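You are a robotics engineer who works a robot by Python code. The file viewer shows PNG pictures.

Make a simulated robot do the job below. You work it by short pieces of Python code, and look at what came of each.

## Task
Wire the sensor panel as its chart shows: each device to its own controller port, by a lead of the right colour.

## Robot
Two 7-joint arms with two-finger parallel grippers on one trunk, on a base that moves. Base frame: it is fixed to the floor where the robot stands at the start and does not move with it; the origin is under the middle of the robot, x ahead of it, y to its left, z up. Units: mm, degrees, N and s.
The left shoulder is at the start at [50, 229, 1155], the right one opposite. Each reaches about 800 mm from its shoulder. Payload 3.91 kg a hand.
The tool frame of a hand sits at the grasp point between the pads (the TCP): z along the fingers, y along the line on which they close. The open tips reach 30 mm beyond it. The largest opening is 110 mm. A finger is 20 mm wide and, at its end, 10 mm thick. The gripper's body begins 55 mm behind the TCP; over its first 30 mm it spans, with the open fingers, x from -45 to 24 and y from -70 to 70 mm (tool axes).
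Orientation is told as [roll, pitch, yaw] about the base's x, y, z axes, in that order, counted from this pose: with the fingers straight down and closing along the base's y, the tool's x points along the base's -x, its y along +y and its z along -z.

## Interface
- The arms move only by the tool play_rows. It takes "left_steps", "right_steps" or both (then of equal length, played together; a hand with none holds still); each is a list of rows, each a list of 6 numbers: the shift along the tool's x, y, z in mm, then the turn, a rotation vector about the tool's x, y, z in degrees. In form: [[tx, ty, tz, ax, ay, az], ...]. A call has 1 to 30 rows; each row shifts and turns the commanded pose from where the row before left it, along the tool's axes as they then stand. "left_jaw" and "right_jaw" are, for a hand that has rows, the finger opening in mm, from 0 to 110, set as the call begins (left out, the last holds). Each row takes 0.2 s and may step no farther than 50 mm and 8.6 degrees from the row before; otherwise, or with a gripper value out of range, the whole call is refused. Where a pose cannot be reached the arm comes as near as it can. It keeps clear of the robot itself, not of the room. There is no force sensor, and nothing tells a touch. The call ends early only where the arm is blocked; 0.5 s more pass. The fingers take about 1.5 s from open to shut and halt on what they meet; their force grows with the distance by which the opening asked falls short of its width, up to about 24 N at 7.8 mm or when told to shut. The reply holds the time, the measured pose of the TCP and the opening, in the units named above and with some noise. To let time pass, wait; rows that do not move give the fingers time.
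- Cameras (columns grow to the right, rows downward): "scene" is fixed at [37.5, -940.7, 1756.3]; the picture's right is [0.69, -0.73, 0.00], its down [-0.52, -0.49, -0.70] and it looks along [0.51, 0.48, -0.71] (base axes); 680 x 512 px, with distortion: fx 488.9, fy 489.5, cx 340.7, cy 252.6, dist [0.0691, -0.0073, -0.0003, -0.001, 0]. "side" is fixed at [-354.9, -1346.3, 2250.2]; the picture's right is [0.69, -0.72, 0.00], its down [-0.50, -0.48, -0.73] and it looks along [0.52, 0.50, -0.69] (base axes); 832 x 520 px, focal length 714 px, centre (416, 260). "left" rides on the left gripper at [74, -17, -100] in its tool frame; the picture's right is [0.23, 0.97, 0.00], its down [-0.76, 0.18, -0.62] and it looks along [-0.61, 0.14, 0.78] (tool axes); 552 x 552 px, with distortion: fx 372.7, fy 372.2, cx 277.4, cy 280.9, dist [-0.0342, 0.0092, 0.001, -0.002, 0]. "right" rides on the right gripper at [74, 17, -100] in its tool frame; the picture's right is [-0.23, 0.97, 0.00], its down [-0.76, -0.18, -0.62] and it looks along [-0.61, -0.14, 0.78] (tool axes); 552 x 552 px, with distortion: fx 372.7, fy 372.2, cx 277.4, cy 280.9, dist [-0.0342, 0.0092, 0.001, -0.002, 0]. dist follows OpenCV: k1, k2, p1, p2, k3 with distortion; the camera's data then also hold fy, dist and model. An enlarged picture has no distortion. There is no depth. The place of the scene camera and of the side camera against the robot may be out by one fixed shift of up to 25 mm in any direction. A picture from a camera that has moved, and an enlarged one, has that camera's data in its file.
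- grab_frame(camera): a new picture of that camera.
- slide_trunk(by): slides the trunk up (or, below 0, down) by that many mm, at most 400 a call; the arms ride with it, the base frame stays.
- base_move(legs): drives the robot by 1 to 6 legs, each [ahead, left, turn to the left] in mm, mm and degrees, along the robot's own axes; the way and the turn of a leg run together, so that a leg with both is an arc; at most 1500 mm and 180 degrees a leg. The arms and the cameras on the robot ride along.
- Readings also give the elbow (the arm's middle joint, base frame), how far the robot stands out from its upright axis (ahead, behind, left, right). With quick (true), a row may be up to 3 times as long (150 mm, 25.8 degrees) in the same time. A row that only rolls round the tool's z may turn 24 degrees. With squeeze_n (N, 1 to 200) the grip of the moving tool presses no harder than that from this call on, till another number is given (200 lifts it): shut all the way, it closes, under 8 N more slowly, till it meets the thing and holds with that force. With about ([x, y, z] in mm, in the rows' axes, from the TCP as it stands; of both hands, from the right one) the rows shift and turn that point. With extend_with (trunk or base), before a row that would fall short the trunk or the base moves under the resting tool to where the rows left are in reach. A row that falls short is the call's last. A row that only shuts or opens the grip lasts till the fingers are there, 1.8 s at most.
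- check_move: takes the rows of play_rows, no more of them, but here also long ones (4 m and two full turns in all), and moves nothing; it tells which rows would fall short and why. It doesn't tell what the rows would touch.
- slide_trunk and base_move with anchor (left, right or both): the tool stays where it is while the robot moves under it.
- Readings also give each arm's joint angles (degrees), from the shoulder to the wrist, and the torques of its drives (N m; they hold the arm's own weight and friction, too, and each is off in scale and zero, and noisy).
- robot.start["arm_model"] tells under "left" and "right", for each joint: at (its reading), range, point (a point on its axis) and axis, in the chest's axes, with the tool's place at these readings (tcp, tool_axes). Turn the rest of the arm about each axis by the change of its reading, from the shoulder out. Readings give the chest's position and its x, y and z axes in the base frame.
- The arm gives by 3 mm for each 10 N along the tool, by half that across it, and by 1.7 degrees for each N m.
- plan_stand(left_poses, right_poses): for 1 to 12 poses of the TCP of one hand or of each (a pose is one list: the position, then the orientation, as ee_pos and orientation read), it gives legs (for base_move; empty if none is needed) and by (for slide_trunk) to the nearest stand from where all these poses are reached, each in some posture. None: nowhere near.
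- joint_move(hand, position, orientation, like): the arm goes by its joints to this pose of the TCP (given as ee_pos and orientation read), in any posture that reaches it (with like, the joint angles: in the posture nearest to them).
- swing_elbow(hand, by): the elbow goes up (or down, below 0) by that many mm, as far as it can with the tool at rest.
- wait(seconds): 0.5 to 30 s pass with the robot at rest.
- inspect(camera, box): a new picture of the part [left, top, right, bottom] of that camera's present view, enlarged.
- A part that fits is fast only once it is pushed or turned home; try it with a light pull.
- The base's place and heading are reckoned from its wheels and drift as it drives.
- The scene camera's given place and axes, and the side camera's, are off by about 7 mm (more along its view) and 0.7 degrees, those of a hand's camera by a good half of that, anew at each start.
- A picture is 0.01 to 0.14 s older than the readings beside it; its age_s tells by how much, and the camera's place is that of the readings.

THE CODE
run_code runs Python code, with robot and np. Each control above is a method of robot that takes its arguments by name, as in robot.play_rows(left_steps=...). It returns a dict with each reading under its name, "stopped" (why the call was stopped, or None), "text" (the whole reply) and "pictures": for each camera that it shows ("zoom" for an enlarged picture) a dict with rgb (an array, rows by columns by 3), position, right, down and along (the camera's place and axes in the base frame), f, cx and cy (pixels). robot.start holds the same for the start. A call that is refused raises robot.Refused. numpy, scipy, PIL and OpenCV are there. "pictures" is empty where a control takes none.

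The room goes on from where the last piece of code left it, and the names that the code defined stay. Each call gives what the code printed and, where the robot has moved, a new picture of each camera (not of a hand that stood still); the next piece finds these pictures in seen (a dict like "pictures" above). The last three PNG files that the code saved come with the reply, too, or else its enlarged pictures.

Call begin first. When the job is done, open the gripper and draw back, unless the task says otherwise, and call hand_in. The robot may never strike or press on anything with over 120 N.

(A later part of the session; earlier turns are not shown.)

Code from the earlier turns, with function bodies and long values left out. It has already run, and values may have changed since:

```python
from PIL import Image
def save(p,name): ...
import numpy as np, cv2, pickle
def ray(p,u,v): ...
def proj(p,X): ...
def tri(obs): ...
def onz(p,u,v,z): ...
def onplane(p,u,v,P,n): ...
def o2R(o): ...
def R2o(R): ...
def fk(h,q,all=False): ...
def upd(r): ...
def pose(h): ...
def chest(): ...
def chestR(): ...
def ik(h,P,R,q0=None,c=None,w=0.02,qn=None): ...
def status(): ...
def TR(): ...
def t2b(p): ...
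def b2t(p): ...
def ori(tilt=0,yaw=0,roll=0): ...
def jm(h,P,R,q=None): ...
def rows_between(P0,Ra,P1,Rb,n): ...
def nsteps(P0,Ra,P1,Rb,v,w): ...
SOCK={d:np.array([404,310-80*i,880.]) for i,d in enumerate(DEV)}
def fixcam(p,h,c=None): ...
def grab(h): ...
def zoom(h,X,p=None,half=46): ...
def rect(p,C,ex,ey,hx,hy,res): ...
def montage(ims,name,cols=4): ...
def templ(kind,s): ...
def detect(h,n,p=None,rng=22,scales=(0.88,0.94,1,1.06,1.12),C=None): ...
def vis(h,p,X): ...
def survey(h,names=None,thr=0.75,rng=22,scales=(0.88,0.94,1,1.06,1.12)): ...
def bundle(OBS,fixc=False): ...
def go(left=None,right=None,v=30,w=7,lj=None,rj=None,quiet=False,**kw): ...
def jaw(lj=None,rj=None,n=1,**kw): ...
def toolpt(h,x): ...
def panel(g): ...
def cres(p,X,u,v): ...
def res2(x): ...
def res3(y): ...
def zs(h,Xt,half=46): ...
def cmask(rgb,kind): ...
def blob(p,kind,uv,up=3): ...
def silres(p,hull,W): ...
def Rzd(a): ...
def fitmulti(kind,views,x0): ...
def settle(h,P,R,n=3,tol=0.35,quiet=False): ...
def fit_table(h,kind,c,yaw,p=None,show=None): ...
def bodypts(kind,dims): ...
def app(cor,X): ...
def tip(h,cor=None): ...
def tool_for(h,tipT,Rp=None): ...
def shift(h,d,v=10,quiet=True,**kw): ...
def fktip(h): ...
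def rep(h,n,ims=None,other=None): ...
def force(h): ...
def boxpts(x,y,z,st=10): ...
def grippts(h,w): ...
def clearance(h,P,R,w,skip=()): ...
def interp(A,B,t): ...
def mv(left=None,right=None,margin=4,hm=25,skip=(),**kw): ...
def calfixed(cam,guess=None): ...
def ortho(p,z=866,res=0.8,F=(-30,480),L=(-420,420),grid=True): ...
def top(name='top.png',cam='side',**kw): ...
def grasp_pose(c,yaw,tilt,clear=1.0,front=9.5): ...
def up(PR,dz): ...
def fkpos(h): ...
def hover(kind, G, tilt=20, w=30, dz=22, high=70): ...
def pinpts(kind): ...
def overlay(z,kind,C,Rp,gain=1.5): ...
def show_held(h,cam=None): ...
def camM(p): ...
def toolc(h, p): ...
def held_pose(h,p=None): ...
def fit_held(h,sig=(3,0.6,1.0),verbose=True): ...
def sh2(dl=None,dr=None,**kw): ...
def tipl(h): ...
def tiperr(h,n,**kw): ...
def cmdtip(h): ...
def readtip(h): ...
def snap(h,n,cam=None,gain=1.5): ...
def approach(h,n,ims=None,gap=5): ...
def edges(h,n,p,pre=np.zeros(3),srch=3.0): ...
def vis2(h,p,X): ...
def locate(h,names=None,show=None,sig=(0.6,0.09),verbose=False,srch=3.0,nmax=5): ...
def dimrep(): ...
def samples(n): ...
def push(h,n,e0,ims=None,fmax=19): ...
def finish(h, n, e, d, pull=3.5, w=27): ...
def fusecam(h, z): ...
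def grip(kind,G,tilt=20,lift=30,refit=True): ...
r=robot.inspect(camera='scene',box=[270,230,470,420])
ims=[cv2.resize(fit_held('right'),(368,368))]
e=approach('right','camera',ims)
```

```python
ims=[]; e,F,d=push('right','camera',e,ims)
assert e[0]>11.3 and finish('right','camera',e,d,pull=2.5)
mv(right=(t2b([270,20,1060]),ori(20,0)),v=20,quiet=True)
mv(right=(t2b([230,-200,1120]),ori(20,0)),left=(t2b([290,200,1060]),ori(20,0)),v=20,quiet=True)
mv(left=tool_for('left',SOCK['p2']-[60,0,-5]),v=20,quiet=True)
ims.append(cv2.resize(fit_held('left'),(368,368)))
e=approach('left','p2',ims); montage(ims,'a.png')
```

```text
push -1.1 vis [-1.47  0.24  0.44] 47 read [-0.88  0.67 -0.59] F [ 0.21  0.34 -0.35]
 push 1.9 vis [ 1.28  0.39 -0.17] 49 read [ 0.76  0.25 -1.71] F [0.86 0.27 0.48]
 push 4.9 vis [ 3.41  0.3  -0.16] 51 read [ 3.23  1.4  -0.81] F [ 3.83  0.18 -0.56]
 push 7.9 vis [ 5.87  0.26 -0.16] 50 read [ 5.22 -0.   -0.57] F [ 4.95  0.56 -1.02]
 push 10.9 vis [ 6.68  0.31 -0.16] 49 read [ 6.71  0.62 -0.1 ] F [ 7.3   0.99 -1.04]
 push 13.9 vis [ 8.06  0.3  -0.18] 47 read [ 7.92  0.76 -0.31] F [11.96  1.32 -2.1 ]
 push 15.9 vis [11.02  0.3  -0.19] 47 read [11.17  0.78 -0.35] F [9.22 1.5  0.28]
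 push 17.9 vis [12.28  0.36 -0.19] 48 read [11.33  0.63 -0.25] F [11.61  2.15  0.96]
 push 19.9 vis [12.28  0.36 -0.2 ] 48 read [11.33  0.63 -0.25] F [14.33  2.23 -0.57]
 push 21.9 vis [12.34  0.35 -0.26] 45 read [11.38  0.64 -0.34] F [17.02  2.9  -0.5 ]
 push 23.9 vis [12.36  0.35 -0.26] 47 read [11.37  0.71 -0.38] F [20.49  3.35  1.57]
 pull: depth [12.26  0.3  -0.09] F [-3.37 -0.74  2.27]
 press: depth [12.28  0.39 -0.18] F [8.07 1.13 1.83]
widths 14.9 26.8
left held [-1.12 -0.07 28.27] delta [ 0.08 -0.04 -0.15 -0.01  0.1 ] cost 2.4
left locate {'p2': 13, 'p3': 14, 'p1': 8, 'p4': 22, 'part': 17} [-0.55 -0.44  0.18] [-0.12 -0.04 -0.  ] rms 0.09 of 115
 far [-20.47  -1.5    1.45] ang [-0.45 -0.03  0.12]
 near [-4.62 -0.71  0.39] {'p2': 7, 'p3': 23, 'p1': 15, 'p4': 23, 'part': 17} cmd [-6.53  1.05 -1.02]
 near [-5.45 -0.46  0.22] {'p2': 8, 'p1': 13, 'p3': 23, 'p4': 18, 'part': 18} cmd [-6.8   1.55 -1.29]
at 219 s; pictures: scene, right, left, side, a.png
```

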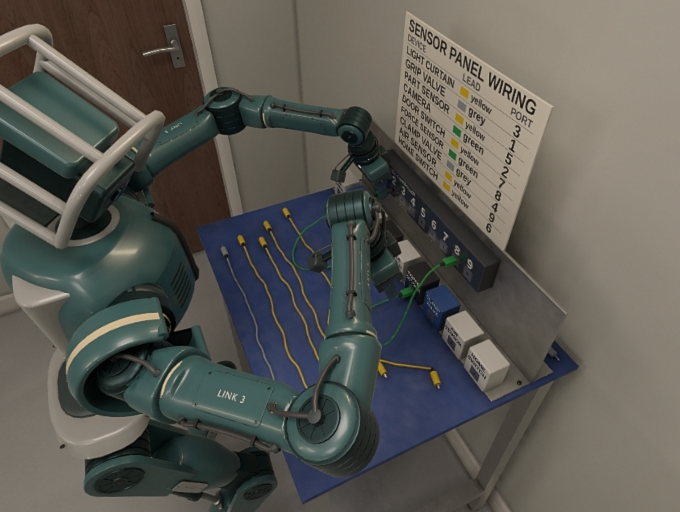

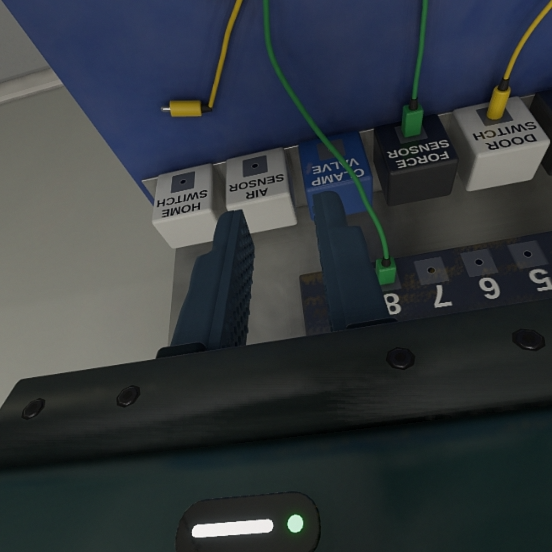

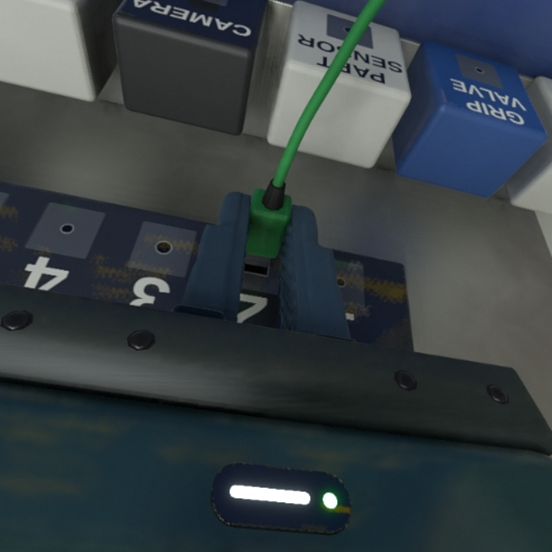

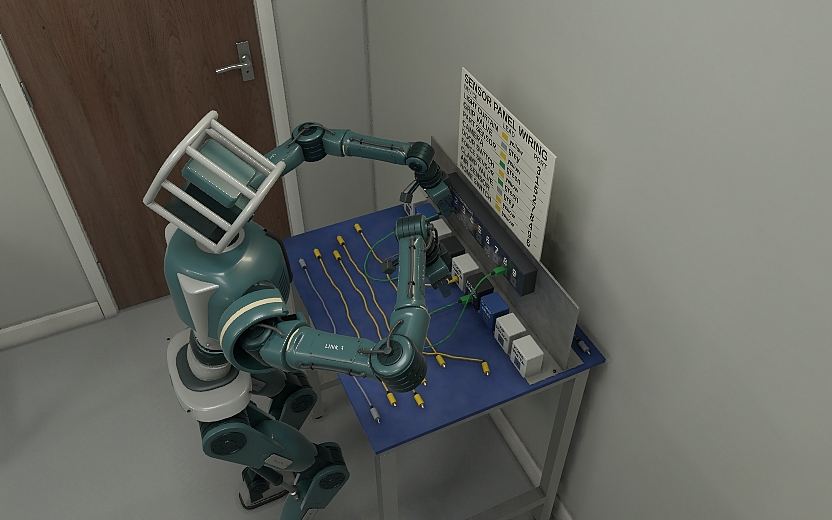

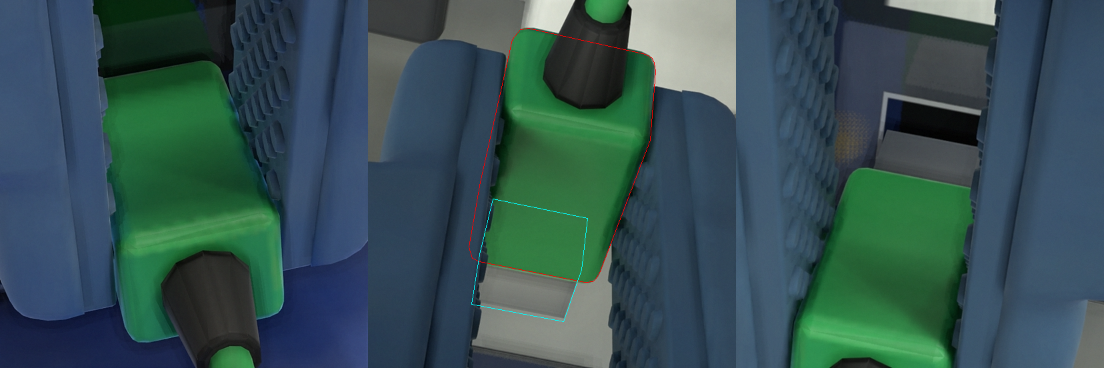

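```python
ims=[]; e,F,d=push('left','p2',e,ims)
assert e[0]>11.3 and finish('left','p2',e,d,pull=2.5)
mv(left=(t2b([330,160,1150]),ori(20,0)),v=20,quiet=True)
mv(left=(t2b([170,170,1200]),ori(15,0)),right=(t2b([170,-170,1200]),ori(15,0)),lj=110,rj=110,v=25,quiet=True)
upd(robot.wait(seconds=0.5))
def handtop(name='a.png'):
    A=[ortho(fixcam(grab(h),h),res=1.0,F=(-30,420)) for h in('left','right')]; Image.fromarray(np.vstack(A)).save(name)
handtop(); status()
r=robot.inspect(camera='side',box=[440,50,580,270]); save(r['pictures']['zoom'],'b.png')
z=fixcam(r['pictures']['zoom'],'side'); Image.fromarray(rect(z,t2b([490,0,1230]),-TR()[:,1],[0,0,-1],260,190,0.6)).save('b.png')
```

```text
push -2.5 vis [-1.96 -0.2   0.22] 81 read [-2.3  -0.01 -0.81] F [ 0.77 -0.77 -0.46]
 push 0.5 vis [0.56 0.33 0.02] 81 read [ 0.32  0.71 -1.21] F [ 0.73 -0.61 -0.63]
 push 3.5 vis [2.7  0.05 0.14] 79 read [ 2.19  0.63 -1.24] F [ 3.4  -0.93 -0.67]
 push 6.5 vis [5.58 0.06 0.05] 76 read [ 5.74  1.17 -0.84] F [ 3.97 -0.45 -0.2 ]
 push 9.5 vis [ 6.52 -0.02  0.1 ] 71 read [ 6.3  -0.66 -1.34] F [ 7.34 -0.89 -1.22]
 push 12.5 vis [ 7.69 -0.14  0.22] 69 read [ 6.48 -1.18 -0.63] F [12.32 -0.88 -0.42]
 push 14.5 vis [10.86 -0.14 -0.07] 70 read [10.91  0.3  -1.76] F [10.12 -1.73 -0.4 ]
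 push 16.5 vis [12.06 -0.02  0.18] 64 read [12.57  0.27 -0.23] F [11.17 -1.08 -0.61]
 push 18.5 vis [12.15 -0.06  0.01] 83 read [12.7   0.31 -0.15] F [16.52 -2.5  -0.81]
 push 20.5 vis [12.13 -0.04  0.03] 79 read [12.79  0.32 -0.12] F [19.79 -1.88 -0.36]
 pull: depth [12.02 -0.06  0.19] F [-4.43  0.45  1.36]
 press: depth [11.99 -0.03  0.16] F [10.21 -1.56  0.39]
widths 27.0 26.8
left [ 558.7 -237.3 1201.2] [ -0.2 -15.  -21.5] w 110.0 q [ 119.    43.3  -79.4  111.2  107.2 -104.5   70.9] elb [ 527.4   65.8 1275.2]
right [ 434.  -550.8 1200.3] [  0.1 -15.  -21.6] w 110.2 q [ 122.7   46.7  -83.6  112.2  108.9 -102.8   68.5] elb [ 195.9 -743.7 1279.8]
t 234.4 base [134.4, -241.9, -21.4] chest [134.4, -244.1, 1155.4] [422.0, 295.0, 491.0, 503.0] [-375.0, 128.0]
at 234 s; pictures: scene, right, left, side, a.png, b.png
```

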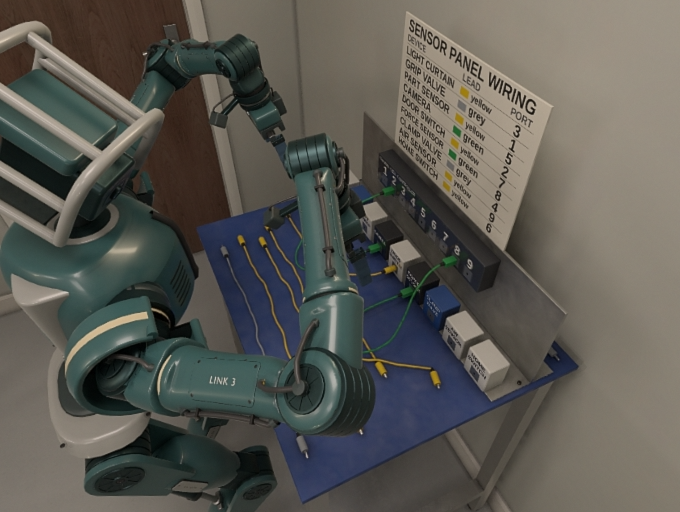

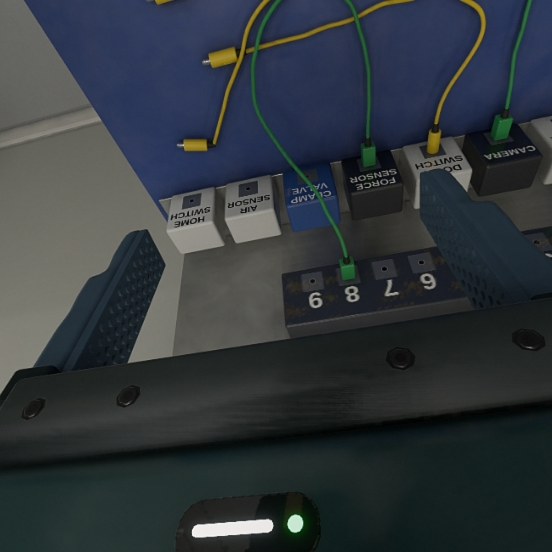

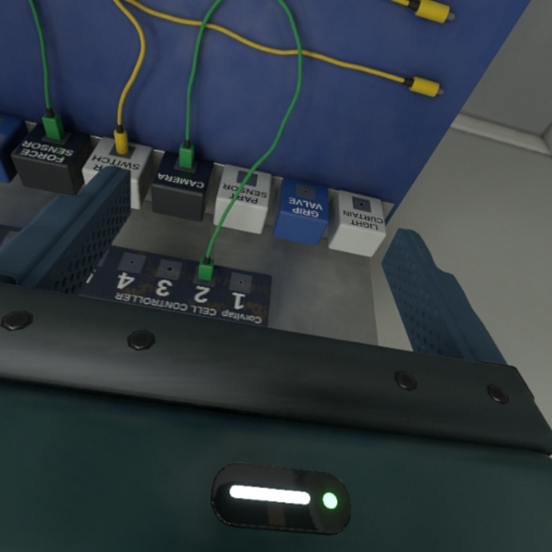

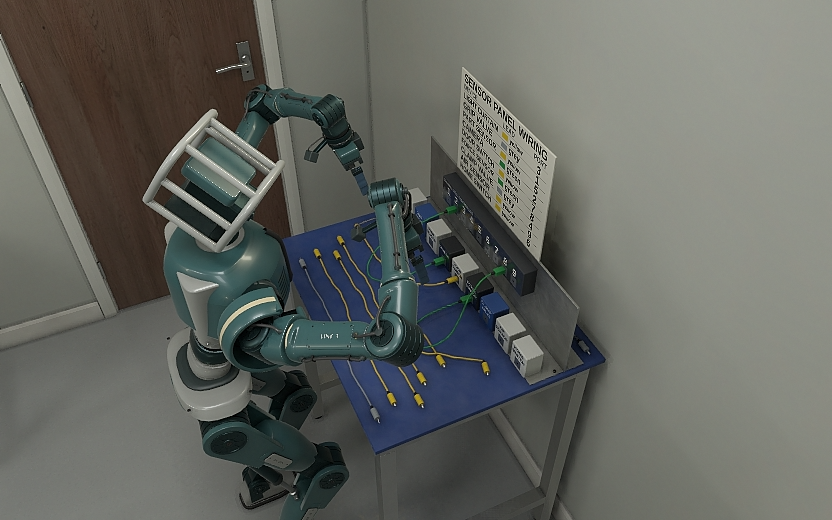

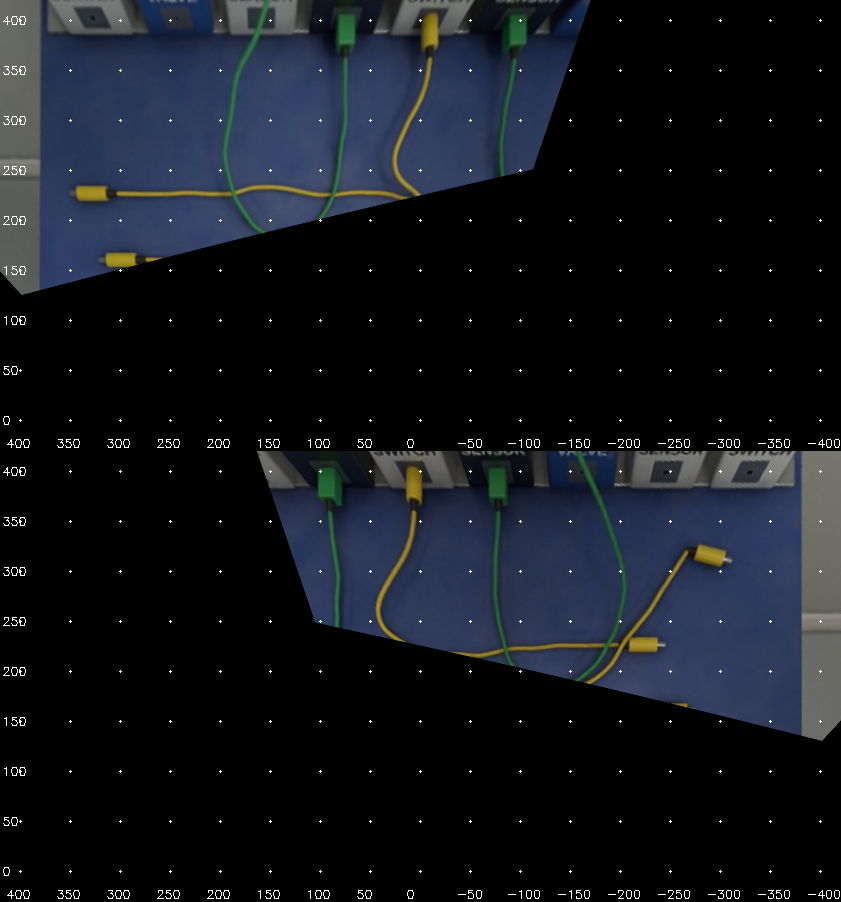

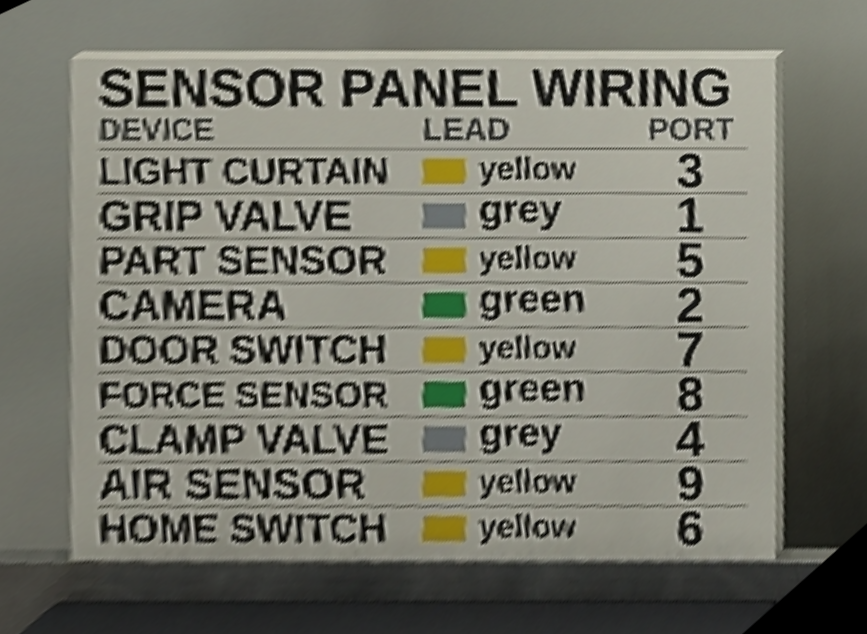

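```python
mv(left=(t2b([170,260,1150]),ori(20,30)),right=(t2b([280,-290,1060]),ori(10,-80)),lj=30,rj=30,v=25,quiet=True)
G=hover('y',{'right':(316,-291,-102)},tilt=10)
print(clearance('right',*grasp_pose(G['right'][:2],G['right'][2],10),30,skip=('table',))); status()
```

```text
right at [ 316.92 -283.82  915.4 ] err [-0.23  1.74  0.62] [0.33 0.13 0.27] w 30.4
right plug [ 317.51 -288.84 -104.93] rms 0.2
(6.3, 'body', 'air')
left [ 592.5 -153.9 1150. ] [ -0.2 -19.8   8.6] w 29.8 q [ 119.1   57.1  -87.7  120.7   97.5 -105.7   92.2] elb [ 504.5  125.6 1245.6]
right [ 528.3 -711.8  915.4] [  -0.2   -9.7 -123.3] w 30.4 q [  94.9   40.8 -108.1   78.4   90.5  -83.7  139.4] elb [ 259.2 -740.6 1170.4]
t 239.7 base [134.4, -241.9, -21.4] chest [133.2, -243.5, 1155.2] [600.0, 295.0, 538.0, 487.0] [-375.0, 128.0]
at 240 s; pictures: scene, right, left, side, a.png
```

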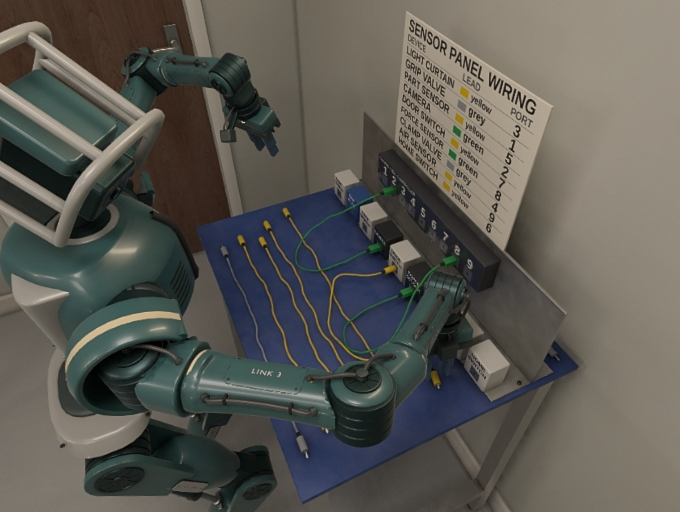

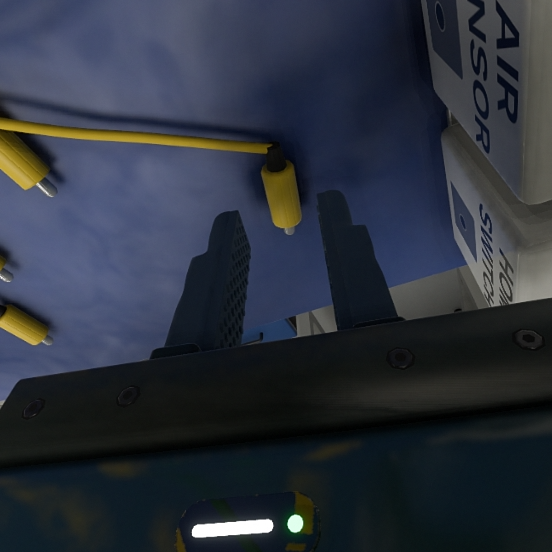

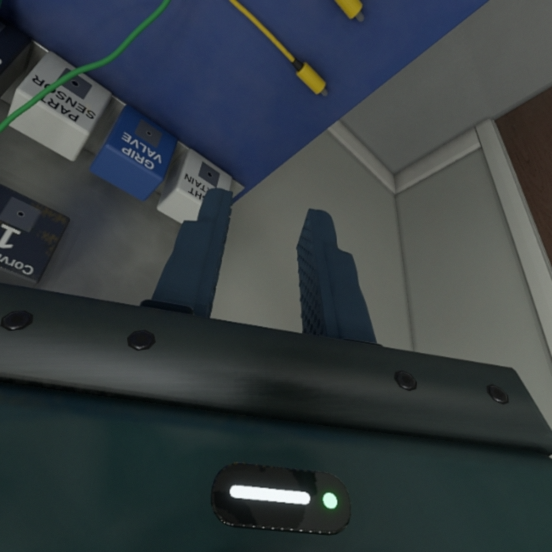

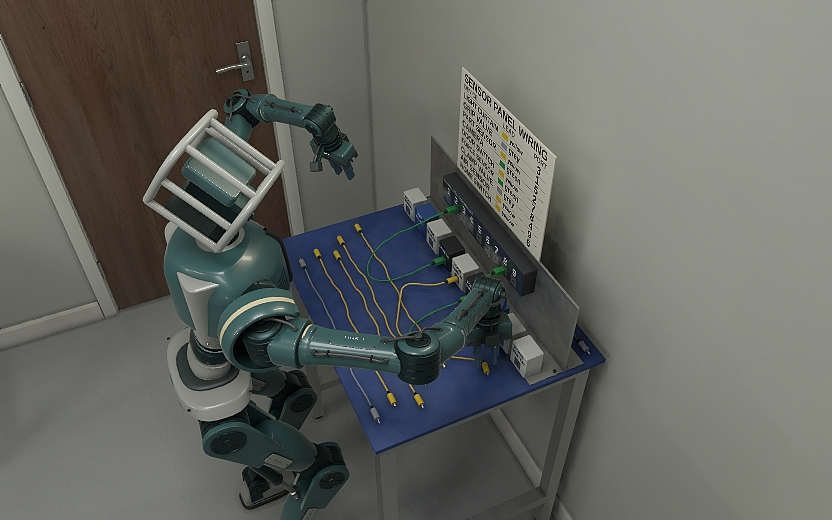

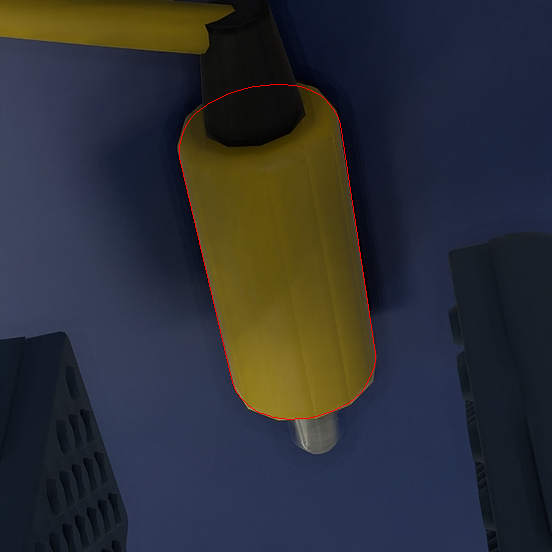

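```python
grip('y',G,tilt=10)
mv(right=(t2b([200,-300,950]),ori(10,-90)),v=15,quiet=True)
mv(right=(t2b([90,-220,960]),ori(10,-70)),v=15,quiet=True)
mv(right=(t2b([70,-60,990]),ori(10,-30)),v=15,quiet=True)
status()
```

```text
right at [ 319.01 -281.49  891.4 ] err [ 0.32  3.05 -1.21] [ 0.41 -0.01  0.32] w 30.4
right plug [ 317.24 -288.53 -104.9 ] rms 0.2
right plug in tool [-0.41 -0.41 24.36] dz -0.01879774367675964
widths 29.8 12.7
right held [-0.35  0.18 24.55] delta [-0.03  0.18 -0.2   0.02 -0.19] cost 3.3
left [ 592.6 -153.9 1150.1] [ -0.2 -19.8   8.6] w 29.8 q [ 119.    57.1  -87.8  120.9   97.4 -105.5   92.3] elb [ 505.9  124.9 1246.1]
right [ 381.  -410.7  990.4] [  0.  -10.1 -51.7] w 12.7 q [104.6  23.8 -97.6 133.2  92.1 -87.3 138.9] elb [ 323.  -675.2 1229. ]
t 250.9 base [134.4, -241.9, -21.4] chest [135.4, -243.7, 1157.0] [425.0, 295.0, 539.0, 397.0] [-375.0, 128.0]
at 251 s; pictures: scene, right, side, b.png
```

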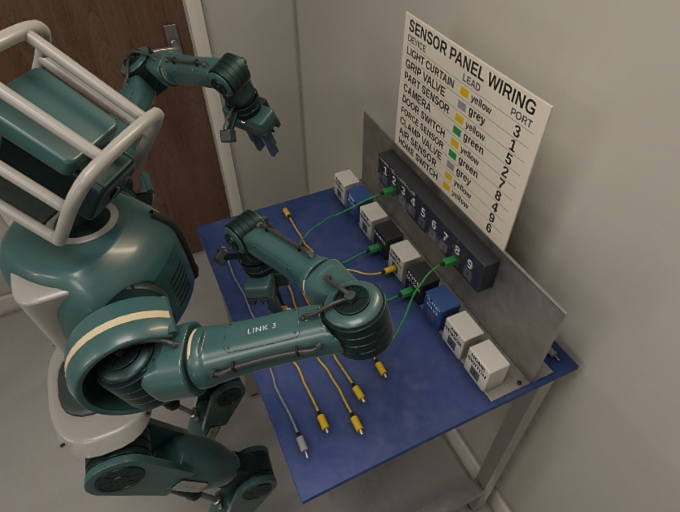

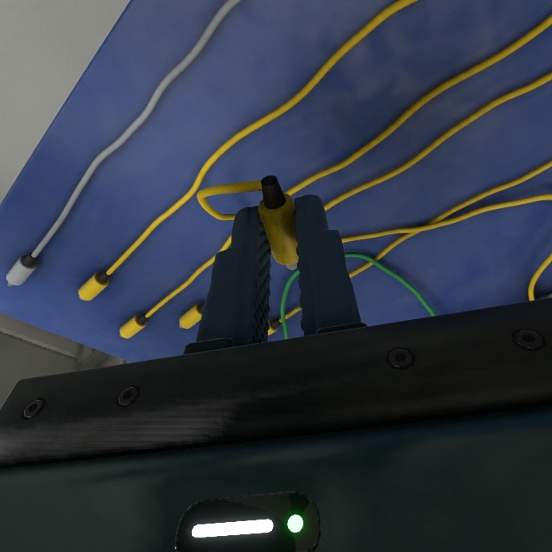

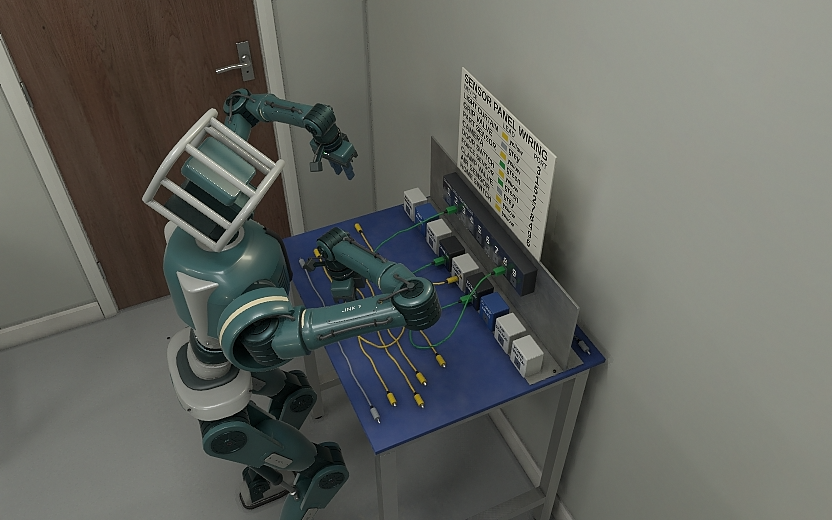

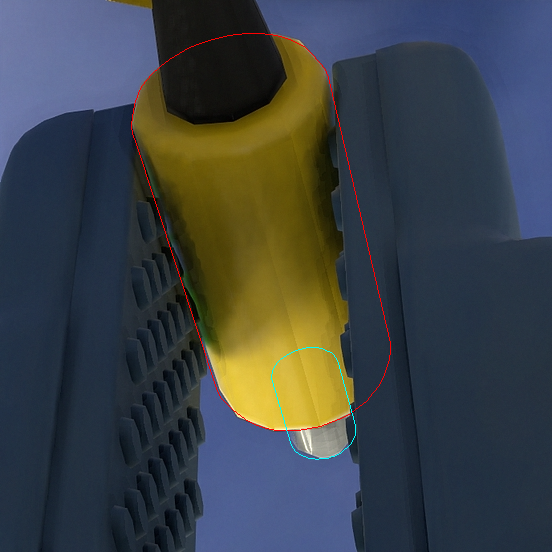

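```python
mv(right=(t2b([130,-30,1160]),ori(10,0)),v=20,quiet=True)
mv(right=(t2b([290,-60,1100]),ori(10,0)),v=20,quiet=True)
mv(right=tool_for('right',SOCK['p7']-[60,0,-5]),v=20,quiet=True)
ims=[cv2.resize(fit_held('right'),(368,368))]
e=approach('right','p7',ims); montage(ims,'a.png'); status()
```

```text
right held [-0.28  0.14 24.49] delta [-0.08 -0.05  0.05 -0.35 -0.24] cost 3.2
right locate {'p7': 15, 'p6': 18, 'p8': 0, 'p5': 18, 'p9': 22} [-0.36 -0.36  0.33] [-0.01 -0.07 -0.02] rms 0.09 of 117
 far [-22.25   2.79  -0.76] ang [ 0.06 -0.12  0.08]
 near [-4.48 -0.07 -0.05] {'p7': 8, 'p8': 0, 'p6': 18, 'p9': 19, 'p5': 18} cmd [-4.75 -1.95  0.54]
left [ 592.6 -153.9 1150. ] [ -0.2 -19.8   8.6] w 29.8 q [ 119.2   57.   -87.6  120.6   97.7 -105.8   92.2] elb [ 503.4  127.7 1247.6]
right [ 690.4 -565.5 1036.5] [  0.1  -9.6 -21.3] w 12.7 q [ 97.4  10.7 -90.7  48.7  89.1 -87.7  37.9] elb [ 368.7 -619.  1190.8]
t 259.7 base [134.4, -241.9, -21.4] chest [133.5, -244.3, 1154.8] [669.0, 295.0, 538.0, 329.0] [-375.0, 128.0]
at 260 s; pictures: scene, right, side, a.png
```

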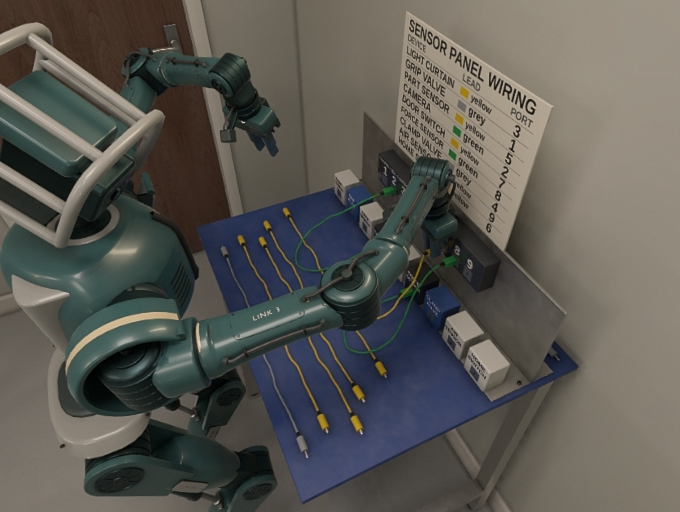

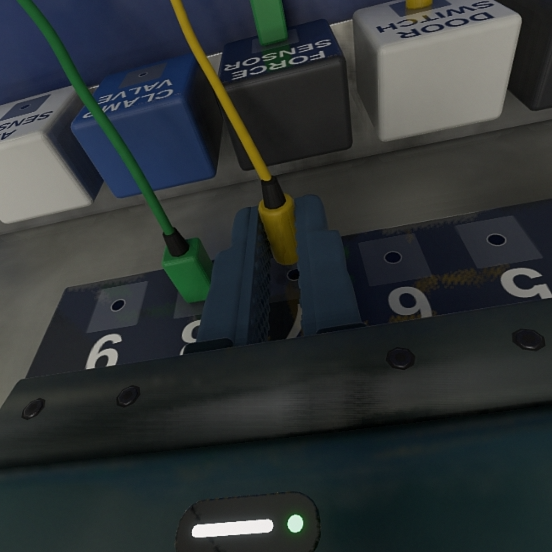

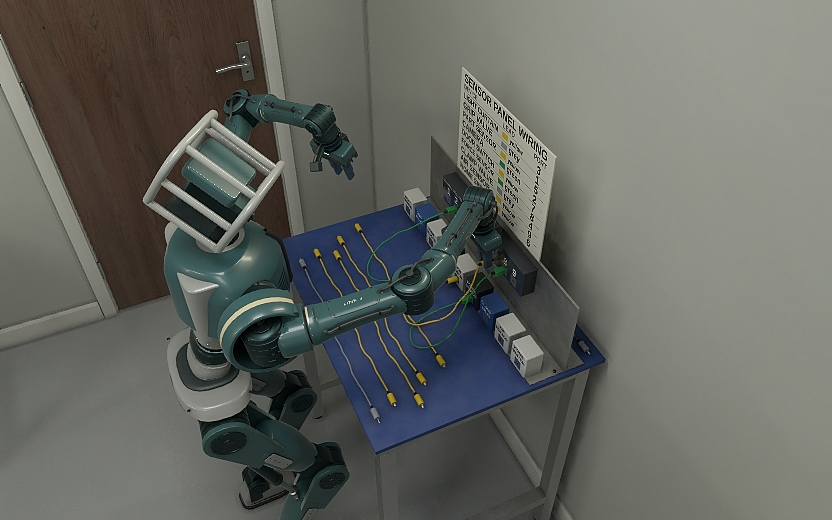

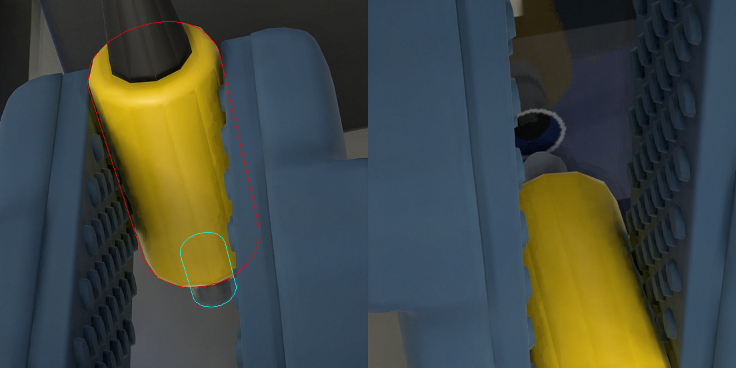

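```python
ims=[]; e,F,d=push('right','p7',e,ims)
assert e[0]>7.6 and finish('right','p7',e,d,pull=2.0,w=25)
mv(right=(t2b([330,-110,1150]),ori(10,0)),v=20,quiet=True)
def overview(F=130,z=1200,name='a.png'):
    mv(left=(t2b([F,170,z]),ori(0,0)),right=(t2b([F,-170,z]),ori(0,0)),lj=110,rj=110,v=25,quiet=True); upd(robot.wait(seconds=0.5)); handtop(name)
overview(); status()
```

```text
push -1.5 vis [-1.71  0.18  0.58] 63 read [-2.16  0.44  1.38] F [ 1.34  0.18 -2.71]
 push 1.5 vis [0.59 0.11 1.03] 59 read [-0.29  0.18  0.23] F [ 2.92  0.11 -2.8 ]
 push 4.5 vis [1.95 0.13 1.03] 61 read [0.8  1.24 0.04] F [ 4.58  0.9  -2.67]
 push 7.5 vis [3.38 0.13 1.04] 59 read [2.53 0.99 1.7 ] F [ 7.99  0.43 -2.38]
 push 10.5 vis [6.29 0.06 1.36] 47 read [5.49 1.46 0.5 ] F [ 7.55  0.55 -2.74]
 push 12.5 vis [7.79 0.1  1.16] 60 read [ 8.07  0.15 -0.2 ] F [ 8.63  0.51 -2.04]
 push 14.5 vis [7.94 0.15 1.05] 57 read [ 8.13  0.08 -0.13] F [12.58  0.51 -2.2 ]
 push 16.5 vis [7.91 0.12 1.1 ] 61 read [ 8.27 -0.   -0.22] F [17.14  1.11 -1.7 ]
 push 18.5 vis [7.91 0.14 1.13] 59 read [6.1  0.77 0.44] F [19.88  1.96 -2.82]
 pull: depth [7.7  0.1  1.23] F [-1.08  0.23 -3.71]
 press: depth [7.81 0.14 1.14] F [ 8.33  0.48 -2.54]
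widths 29.8 25.0
left [ 523.2 -223.4 1200.6] [ -0.3  -0.2 -21.3] w 110.1 q [ 125.    42.7  -86.6  108.1  124.1 -106.2   71.4] elb [ 519.    61.3 1293.8]
right [ 398.2 -537.  1200.7] [  0.    0.  -21.6] w 109.9 q [ 124.7   45.6  -86.   109.2  123.7 -107.8   70.2] elb [ 200.6 -739.3 1289.6]
t 275.8 base [134.4, -241.9, -21.4] chest [134.7, -243.6, 1154.6] [399.0, 295.0, 485.0, 498.0] [-375.0, 128.0]
at 276 s; pictures: scene, right, left, side, a.png
```

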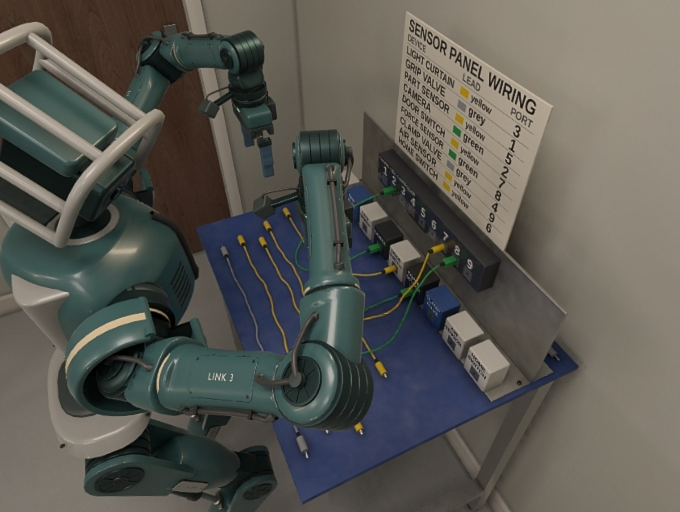

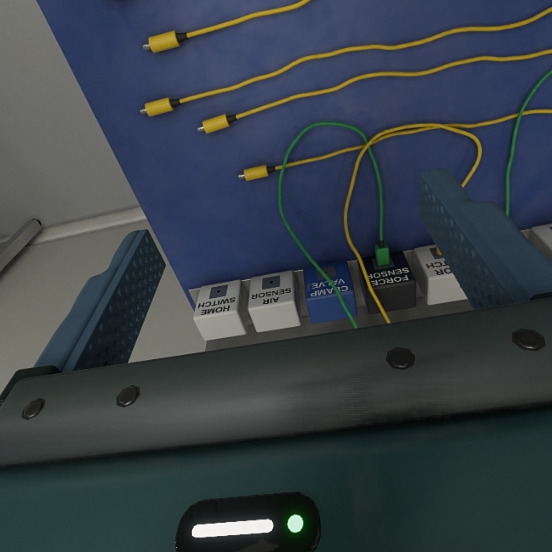

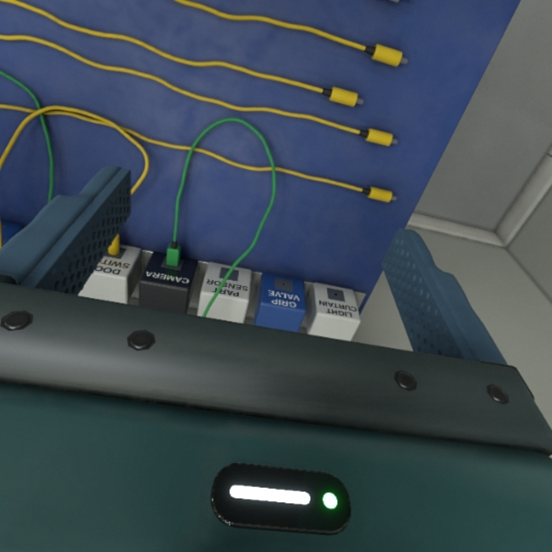

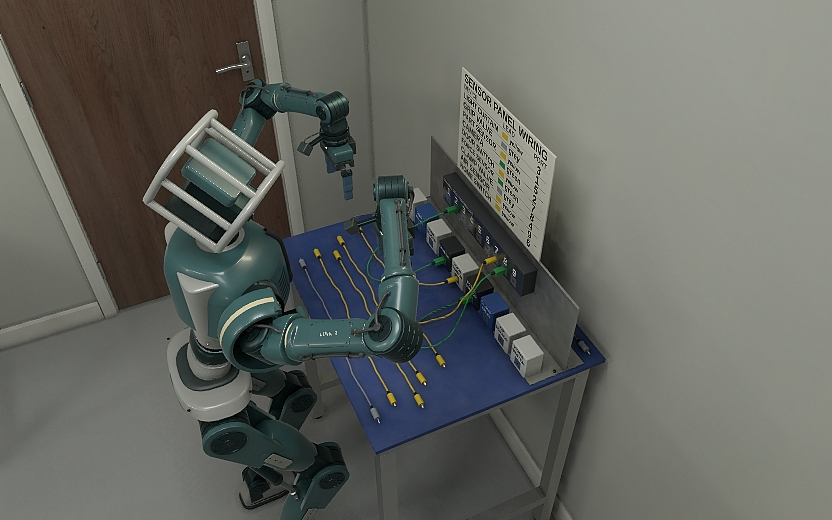

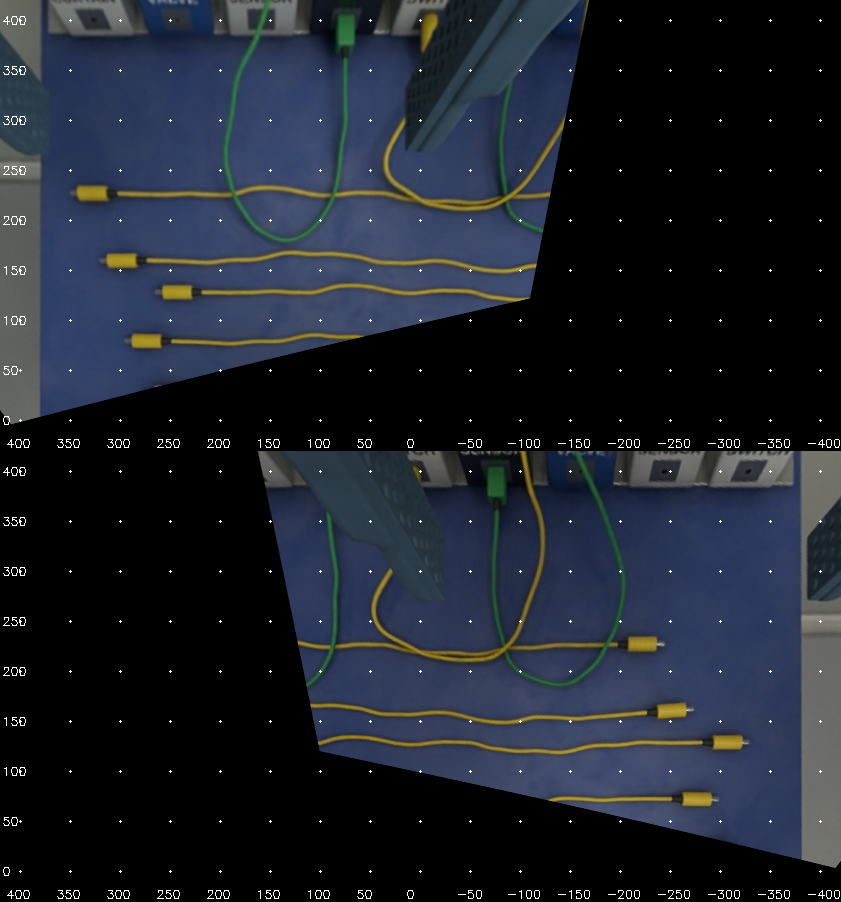

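```python
def pick2(kind,gl,gr,tilt=20):
    mv(left=(t2b([gl[0],gl[1]-15,1060]),ori(tilt,75)),right=(t2b([gr[0],gr[1]+5,1060]),ori(tilt,-75)),lj=30,rj=30,v=25,quiet=True)
    G=hover(kind,{'left':gl,'right':gr},tilt=tilt)
    for h,g in(('left',gl),('right',gr)): assert abs(G[h][2]-g[2])<8 and np.hypot(*(G[h][:2]-np.array(g[:2])))<9
    status(); grip(kind,G,tilt=tilt)
pick2('y',(227,328,90),(227,-222,-90))
```

```text
left at [227.59 315.39 914.9 ] err [ 0.59 -2.46 -0.21] [-0.1  -0.    0.11] w 29.4
right at [ 227.63 -208.83  915.2 ] err [0.63 3.01 0.09] [-0.1   0.19  0.34] w 30.4
left plug [227.52 327.45  89.85] rms 0.21
right plug [ 227.09 -227.13  -86.26] rms 2.74
left [ 665.9 -121.8  914.9] [  0.  -19.9  68.5] w 29.4 q [ 101.2   49.5 -116.8  104.    80.7  -86.6  144.4] elb [ 543.1   83.4 1191.1]
right [ 472.9 -609.2  915.2] [  -0.2  -20.1 -111.2] w 30.4 q [ 101.9   35.6 -117.6  103.    86.7  -86.2  155.9] elb [ 277.7 -723.6 1202.6]
t 281.3 base [134.4, -241.9, -21.4] chest [134.6, -244.5, 1158.6] [508.0, 295.0, 525.0, 465.0] [-375.0, 128.0]
left at [226.06 317.36 893.9 ] err [ 0.93 -2.59  0.57] [-0.1   0.    0.25] w 29.4
right at [ 225.55 -214.18  892.8 ] err [ 0.53  3.02 -0.49] [-0.11  0.09 -0.16] w 30.4
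left plug [226.99 328.88  89.85] rms 0.22
left plug in tool [-0.98 -0.77 28.4 ] dz 0.019895057915891814
right plug [ 226.47 -223.06  -85.3 ] rms 1.79
right plug in tool [ 1.71  1.14 26.14] dz 0.11621189778070402
widths 12.3 12.5
left held [-1.03 -0.02 28.04] delta [-0.08 -0.02  0.35 -0.77  0.04] cost 3.2
right held [ 2.92 -0.11 25.63] delta [-1.31 -0.11  0.07 -0.13  0.07] cost 6.0
at 286 s; pictures: scene, right, left, side, a.png, b.png
```

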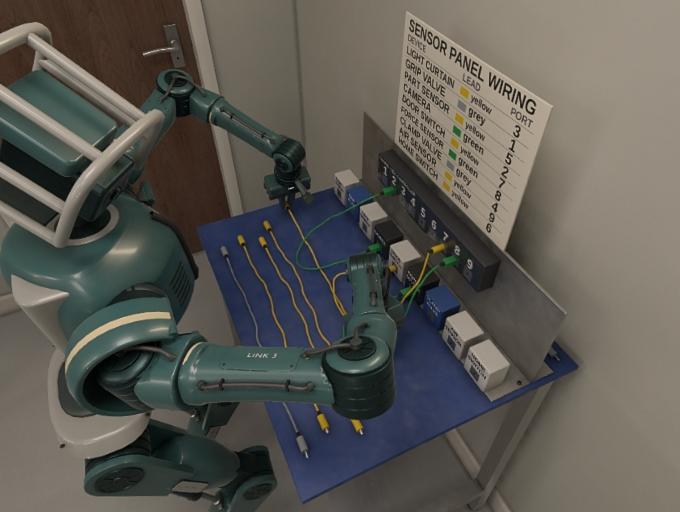

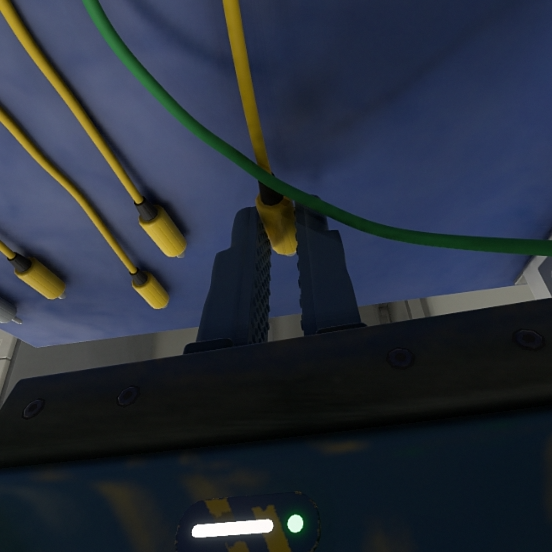

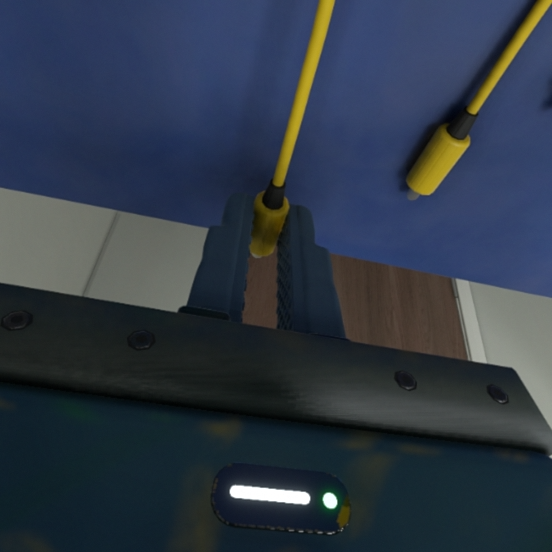

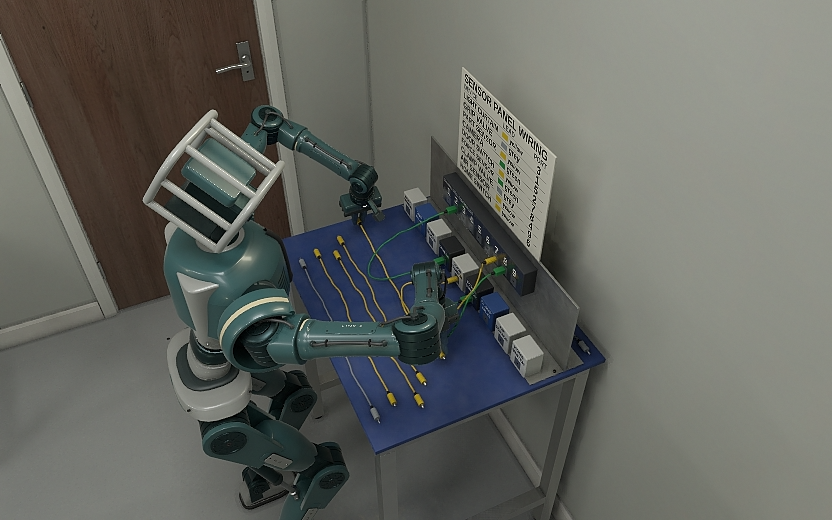

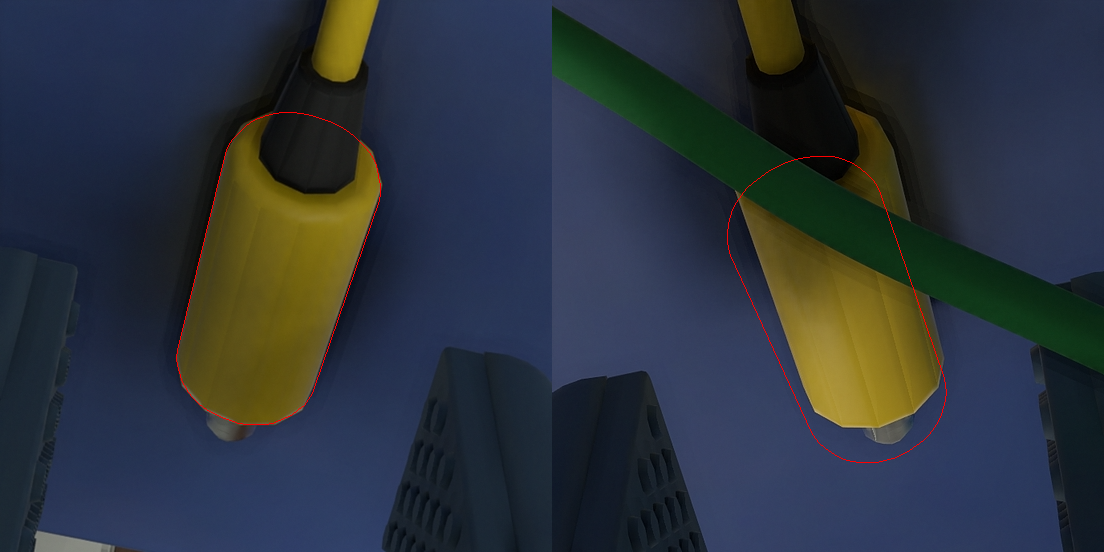

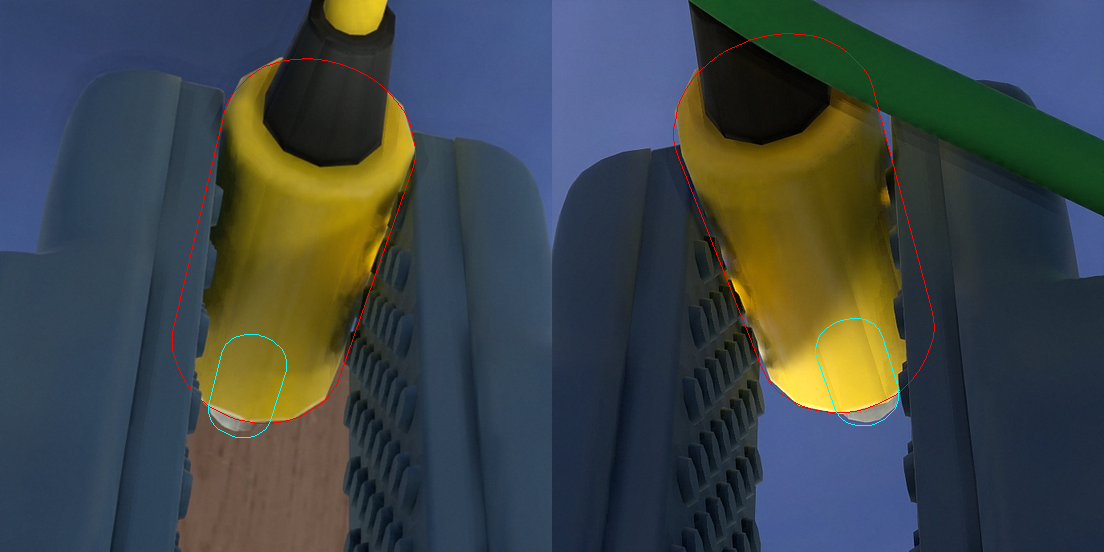

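```python
mv(left=(t2b([226,316,936]),ori(20,90)),right=(t2b([225,-215,936]),ori(20,-88)),v=12,quiet=True)
mv(left=(t2b([95,312,945]),ori(20,75)),right=(t2b([95,-212,945]),ori(20,-68)),v=15)
mv(left=(t2b([100,300,1010]),ori(20,60)),right=(t2b([100,-200,1010]),ori(20,-55)),v=15); status()
r=robot.inspect(camera='side',box=[310,190,530,410]); save(r['pictures']['zoom'],'a.png')
```

```text
left at [ 96.11 307.62 943.2 ] err [ 1.11 -4.38 -1.8 ] [-0.24  0.26  0.48] w 12.3
right at [  94.26 -209.92  944.  ] err [-0.74  2.08 -1.  ] [0.06 0.12 0.27] w 12.5
left at [ 101.22  297.17 1009.4 ] err [ 1.22 -2.83 -0.6 ] [-0.27 -0.06  0.34] w 12.3
right at [ 101.36 -197.97 1008.6 ] err [ 1.36  2.03 -1.4 ] [0.22 0.04 0.04] w 12.5
left [ 541.7  -92.2 1009.4] [ -0.2 -19.8  38.8] w 12.3 q [ 119.7   67.6 -113.7  140.6   84.9  -96.7  129.9] elb [ 479.9  165.6 1213.9]
right [ 359.5 -552.6 1008.6] [  0.1 -19.8 -76.6] w 12.5 q [ 118.9   47.2 -111.7  139.6   90.9  -91.5  143.7] elb [ 204.9 -746.3 1255.9]
t 290.1 base [134.4, -241.9, -21.4] chest [135.0, -244.5, 1155.4] [374.0, 295.0, 570.0, 511.0] [-375.0, 128.0]
at 290 s; pictures: scene, right, left, side, a.png
```

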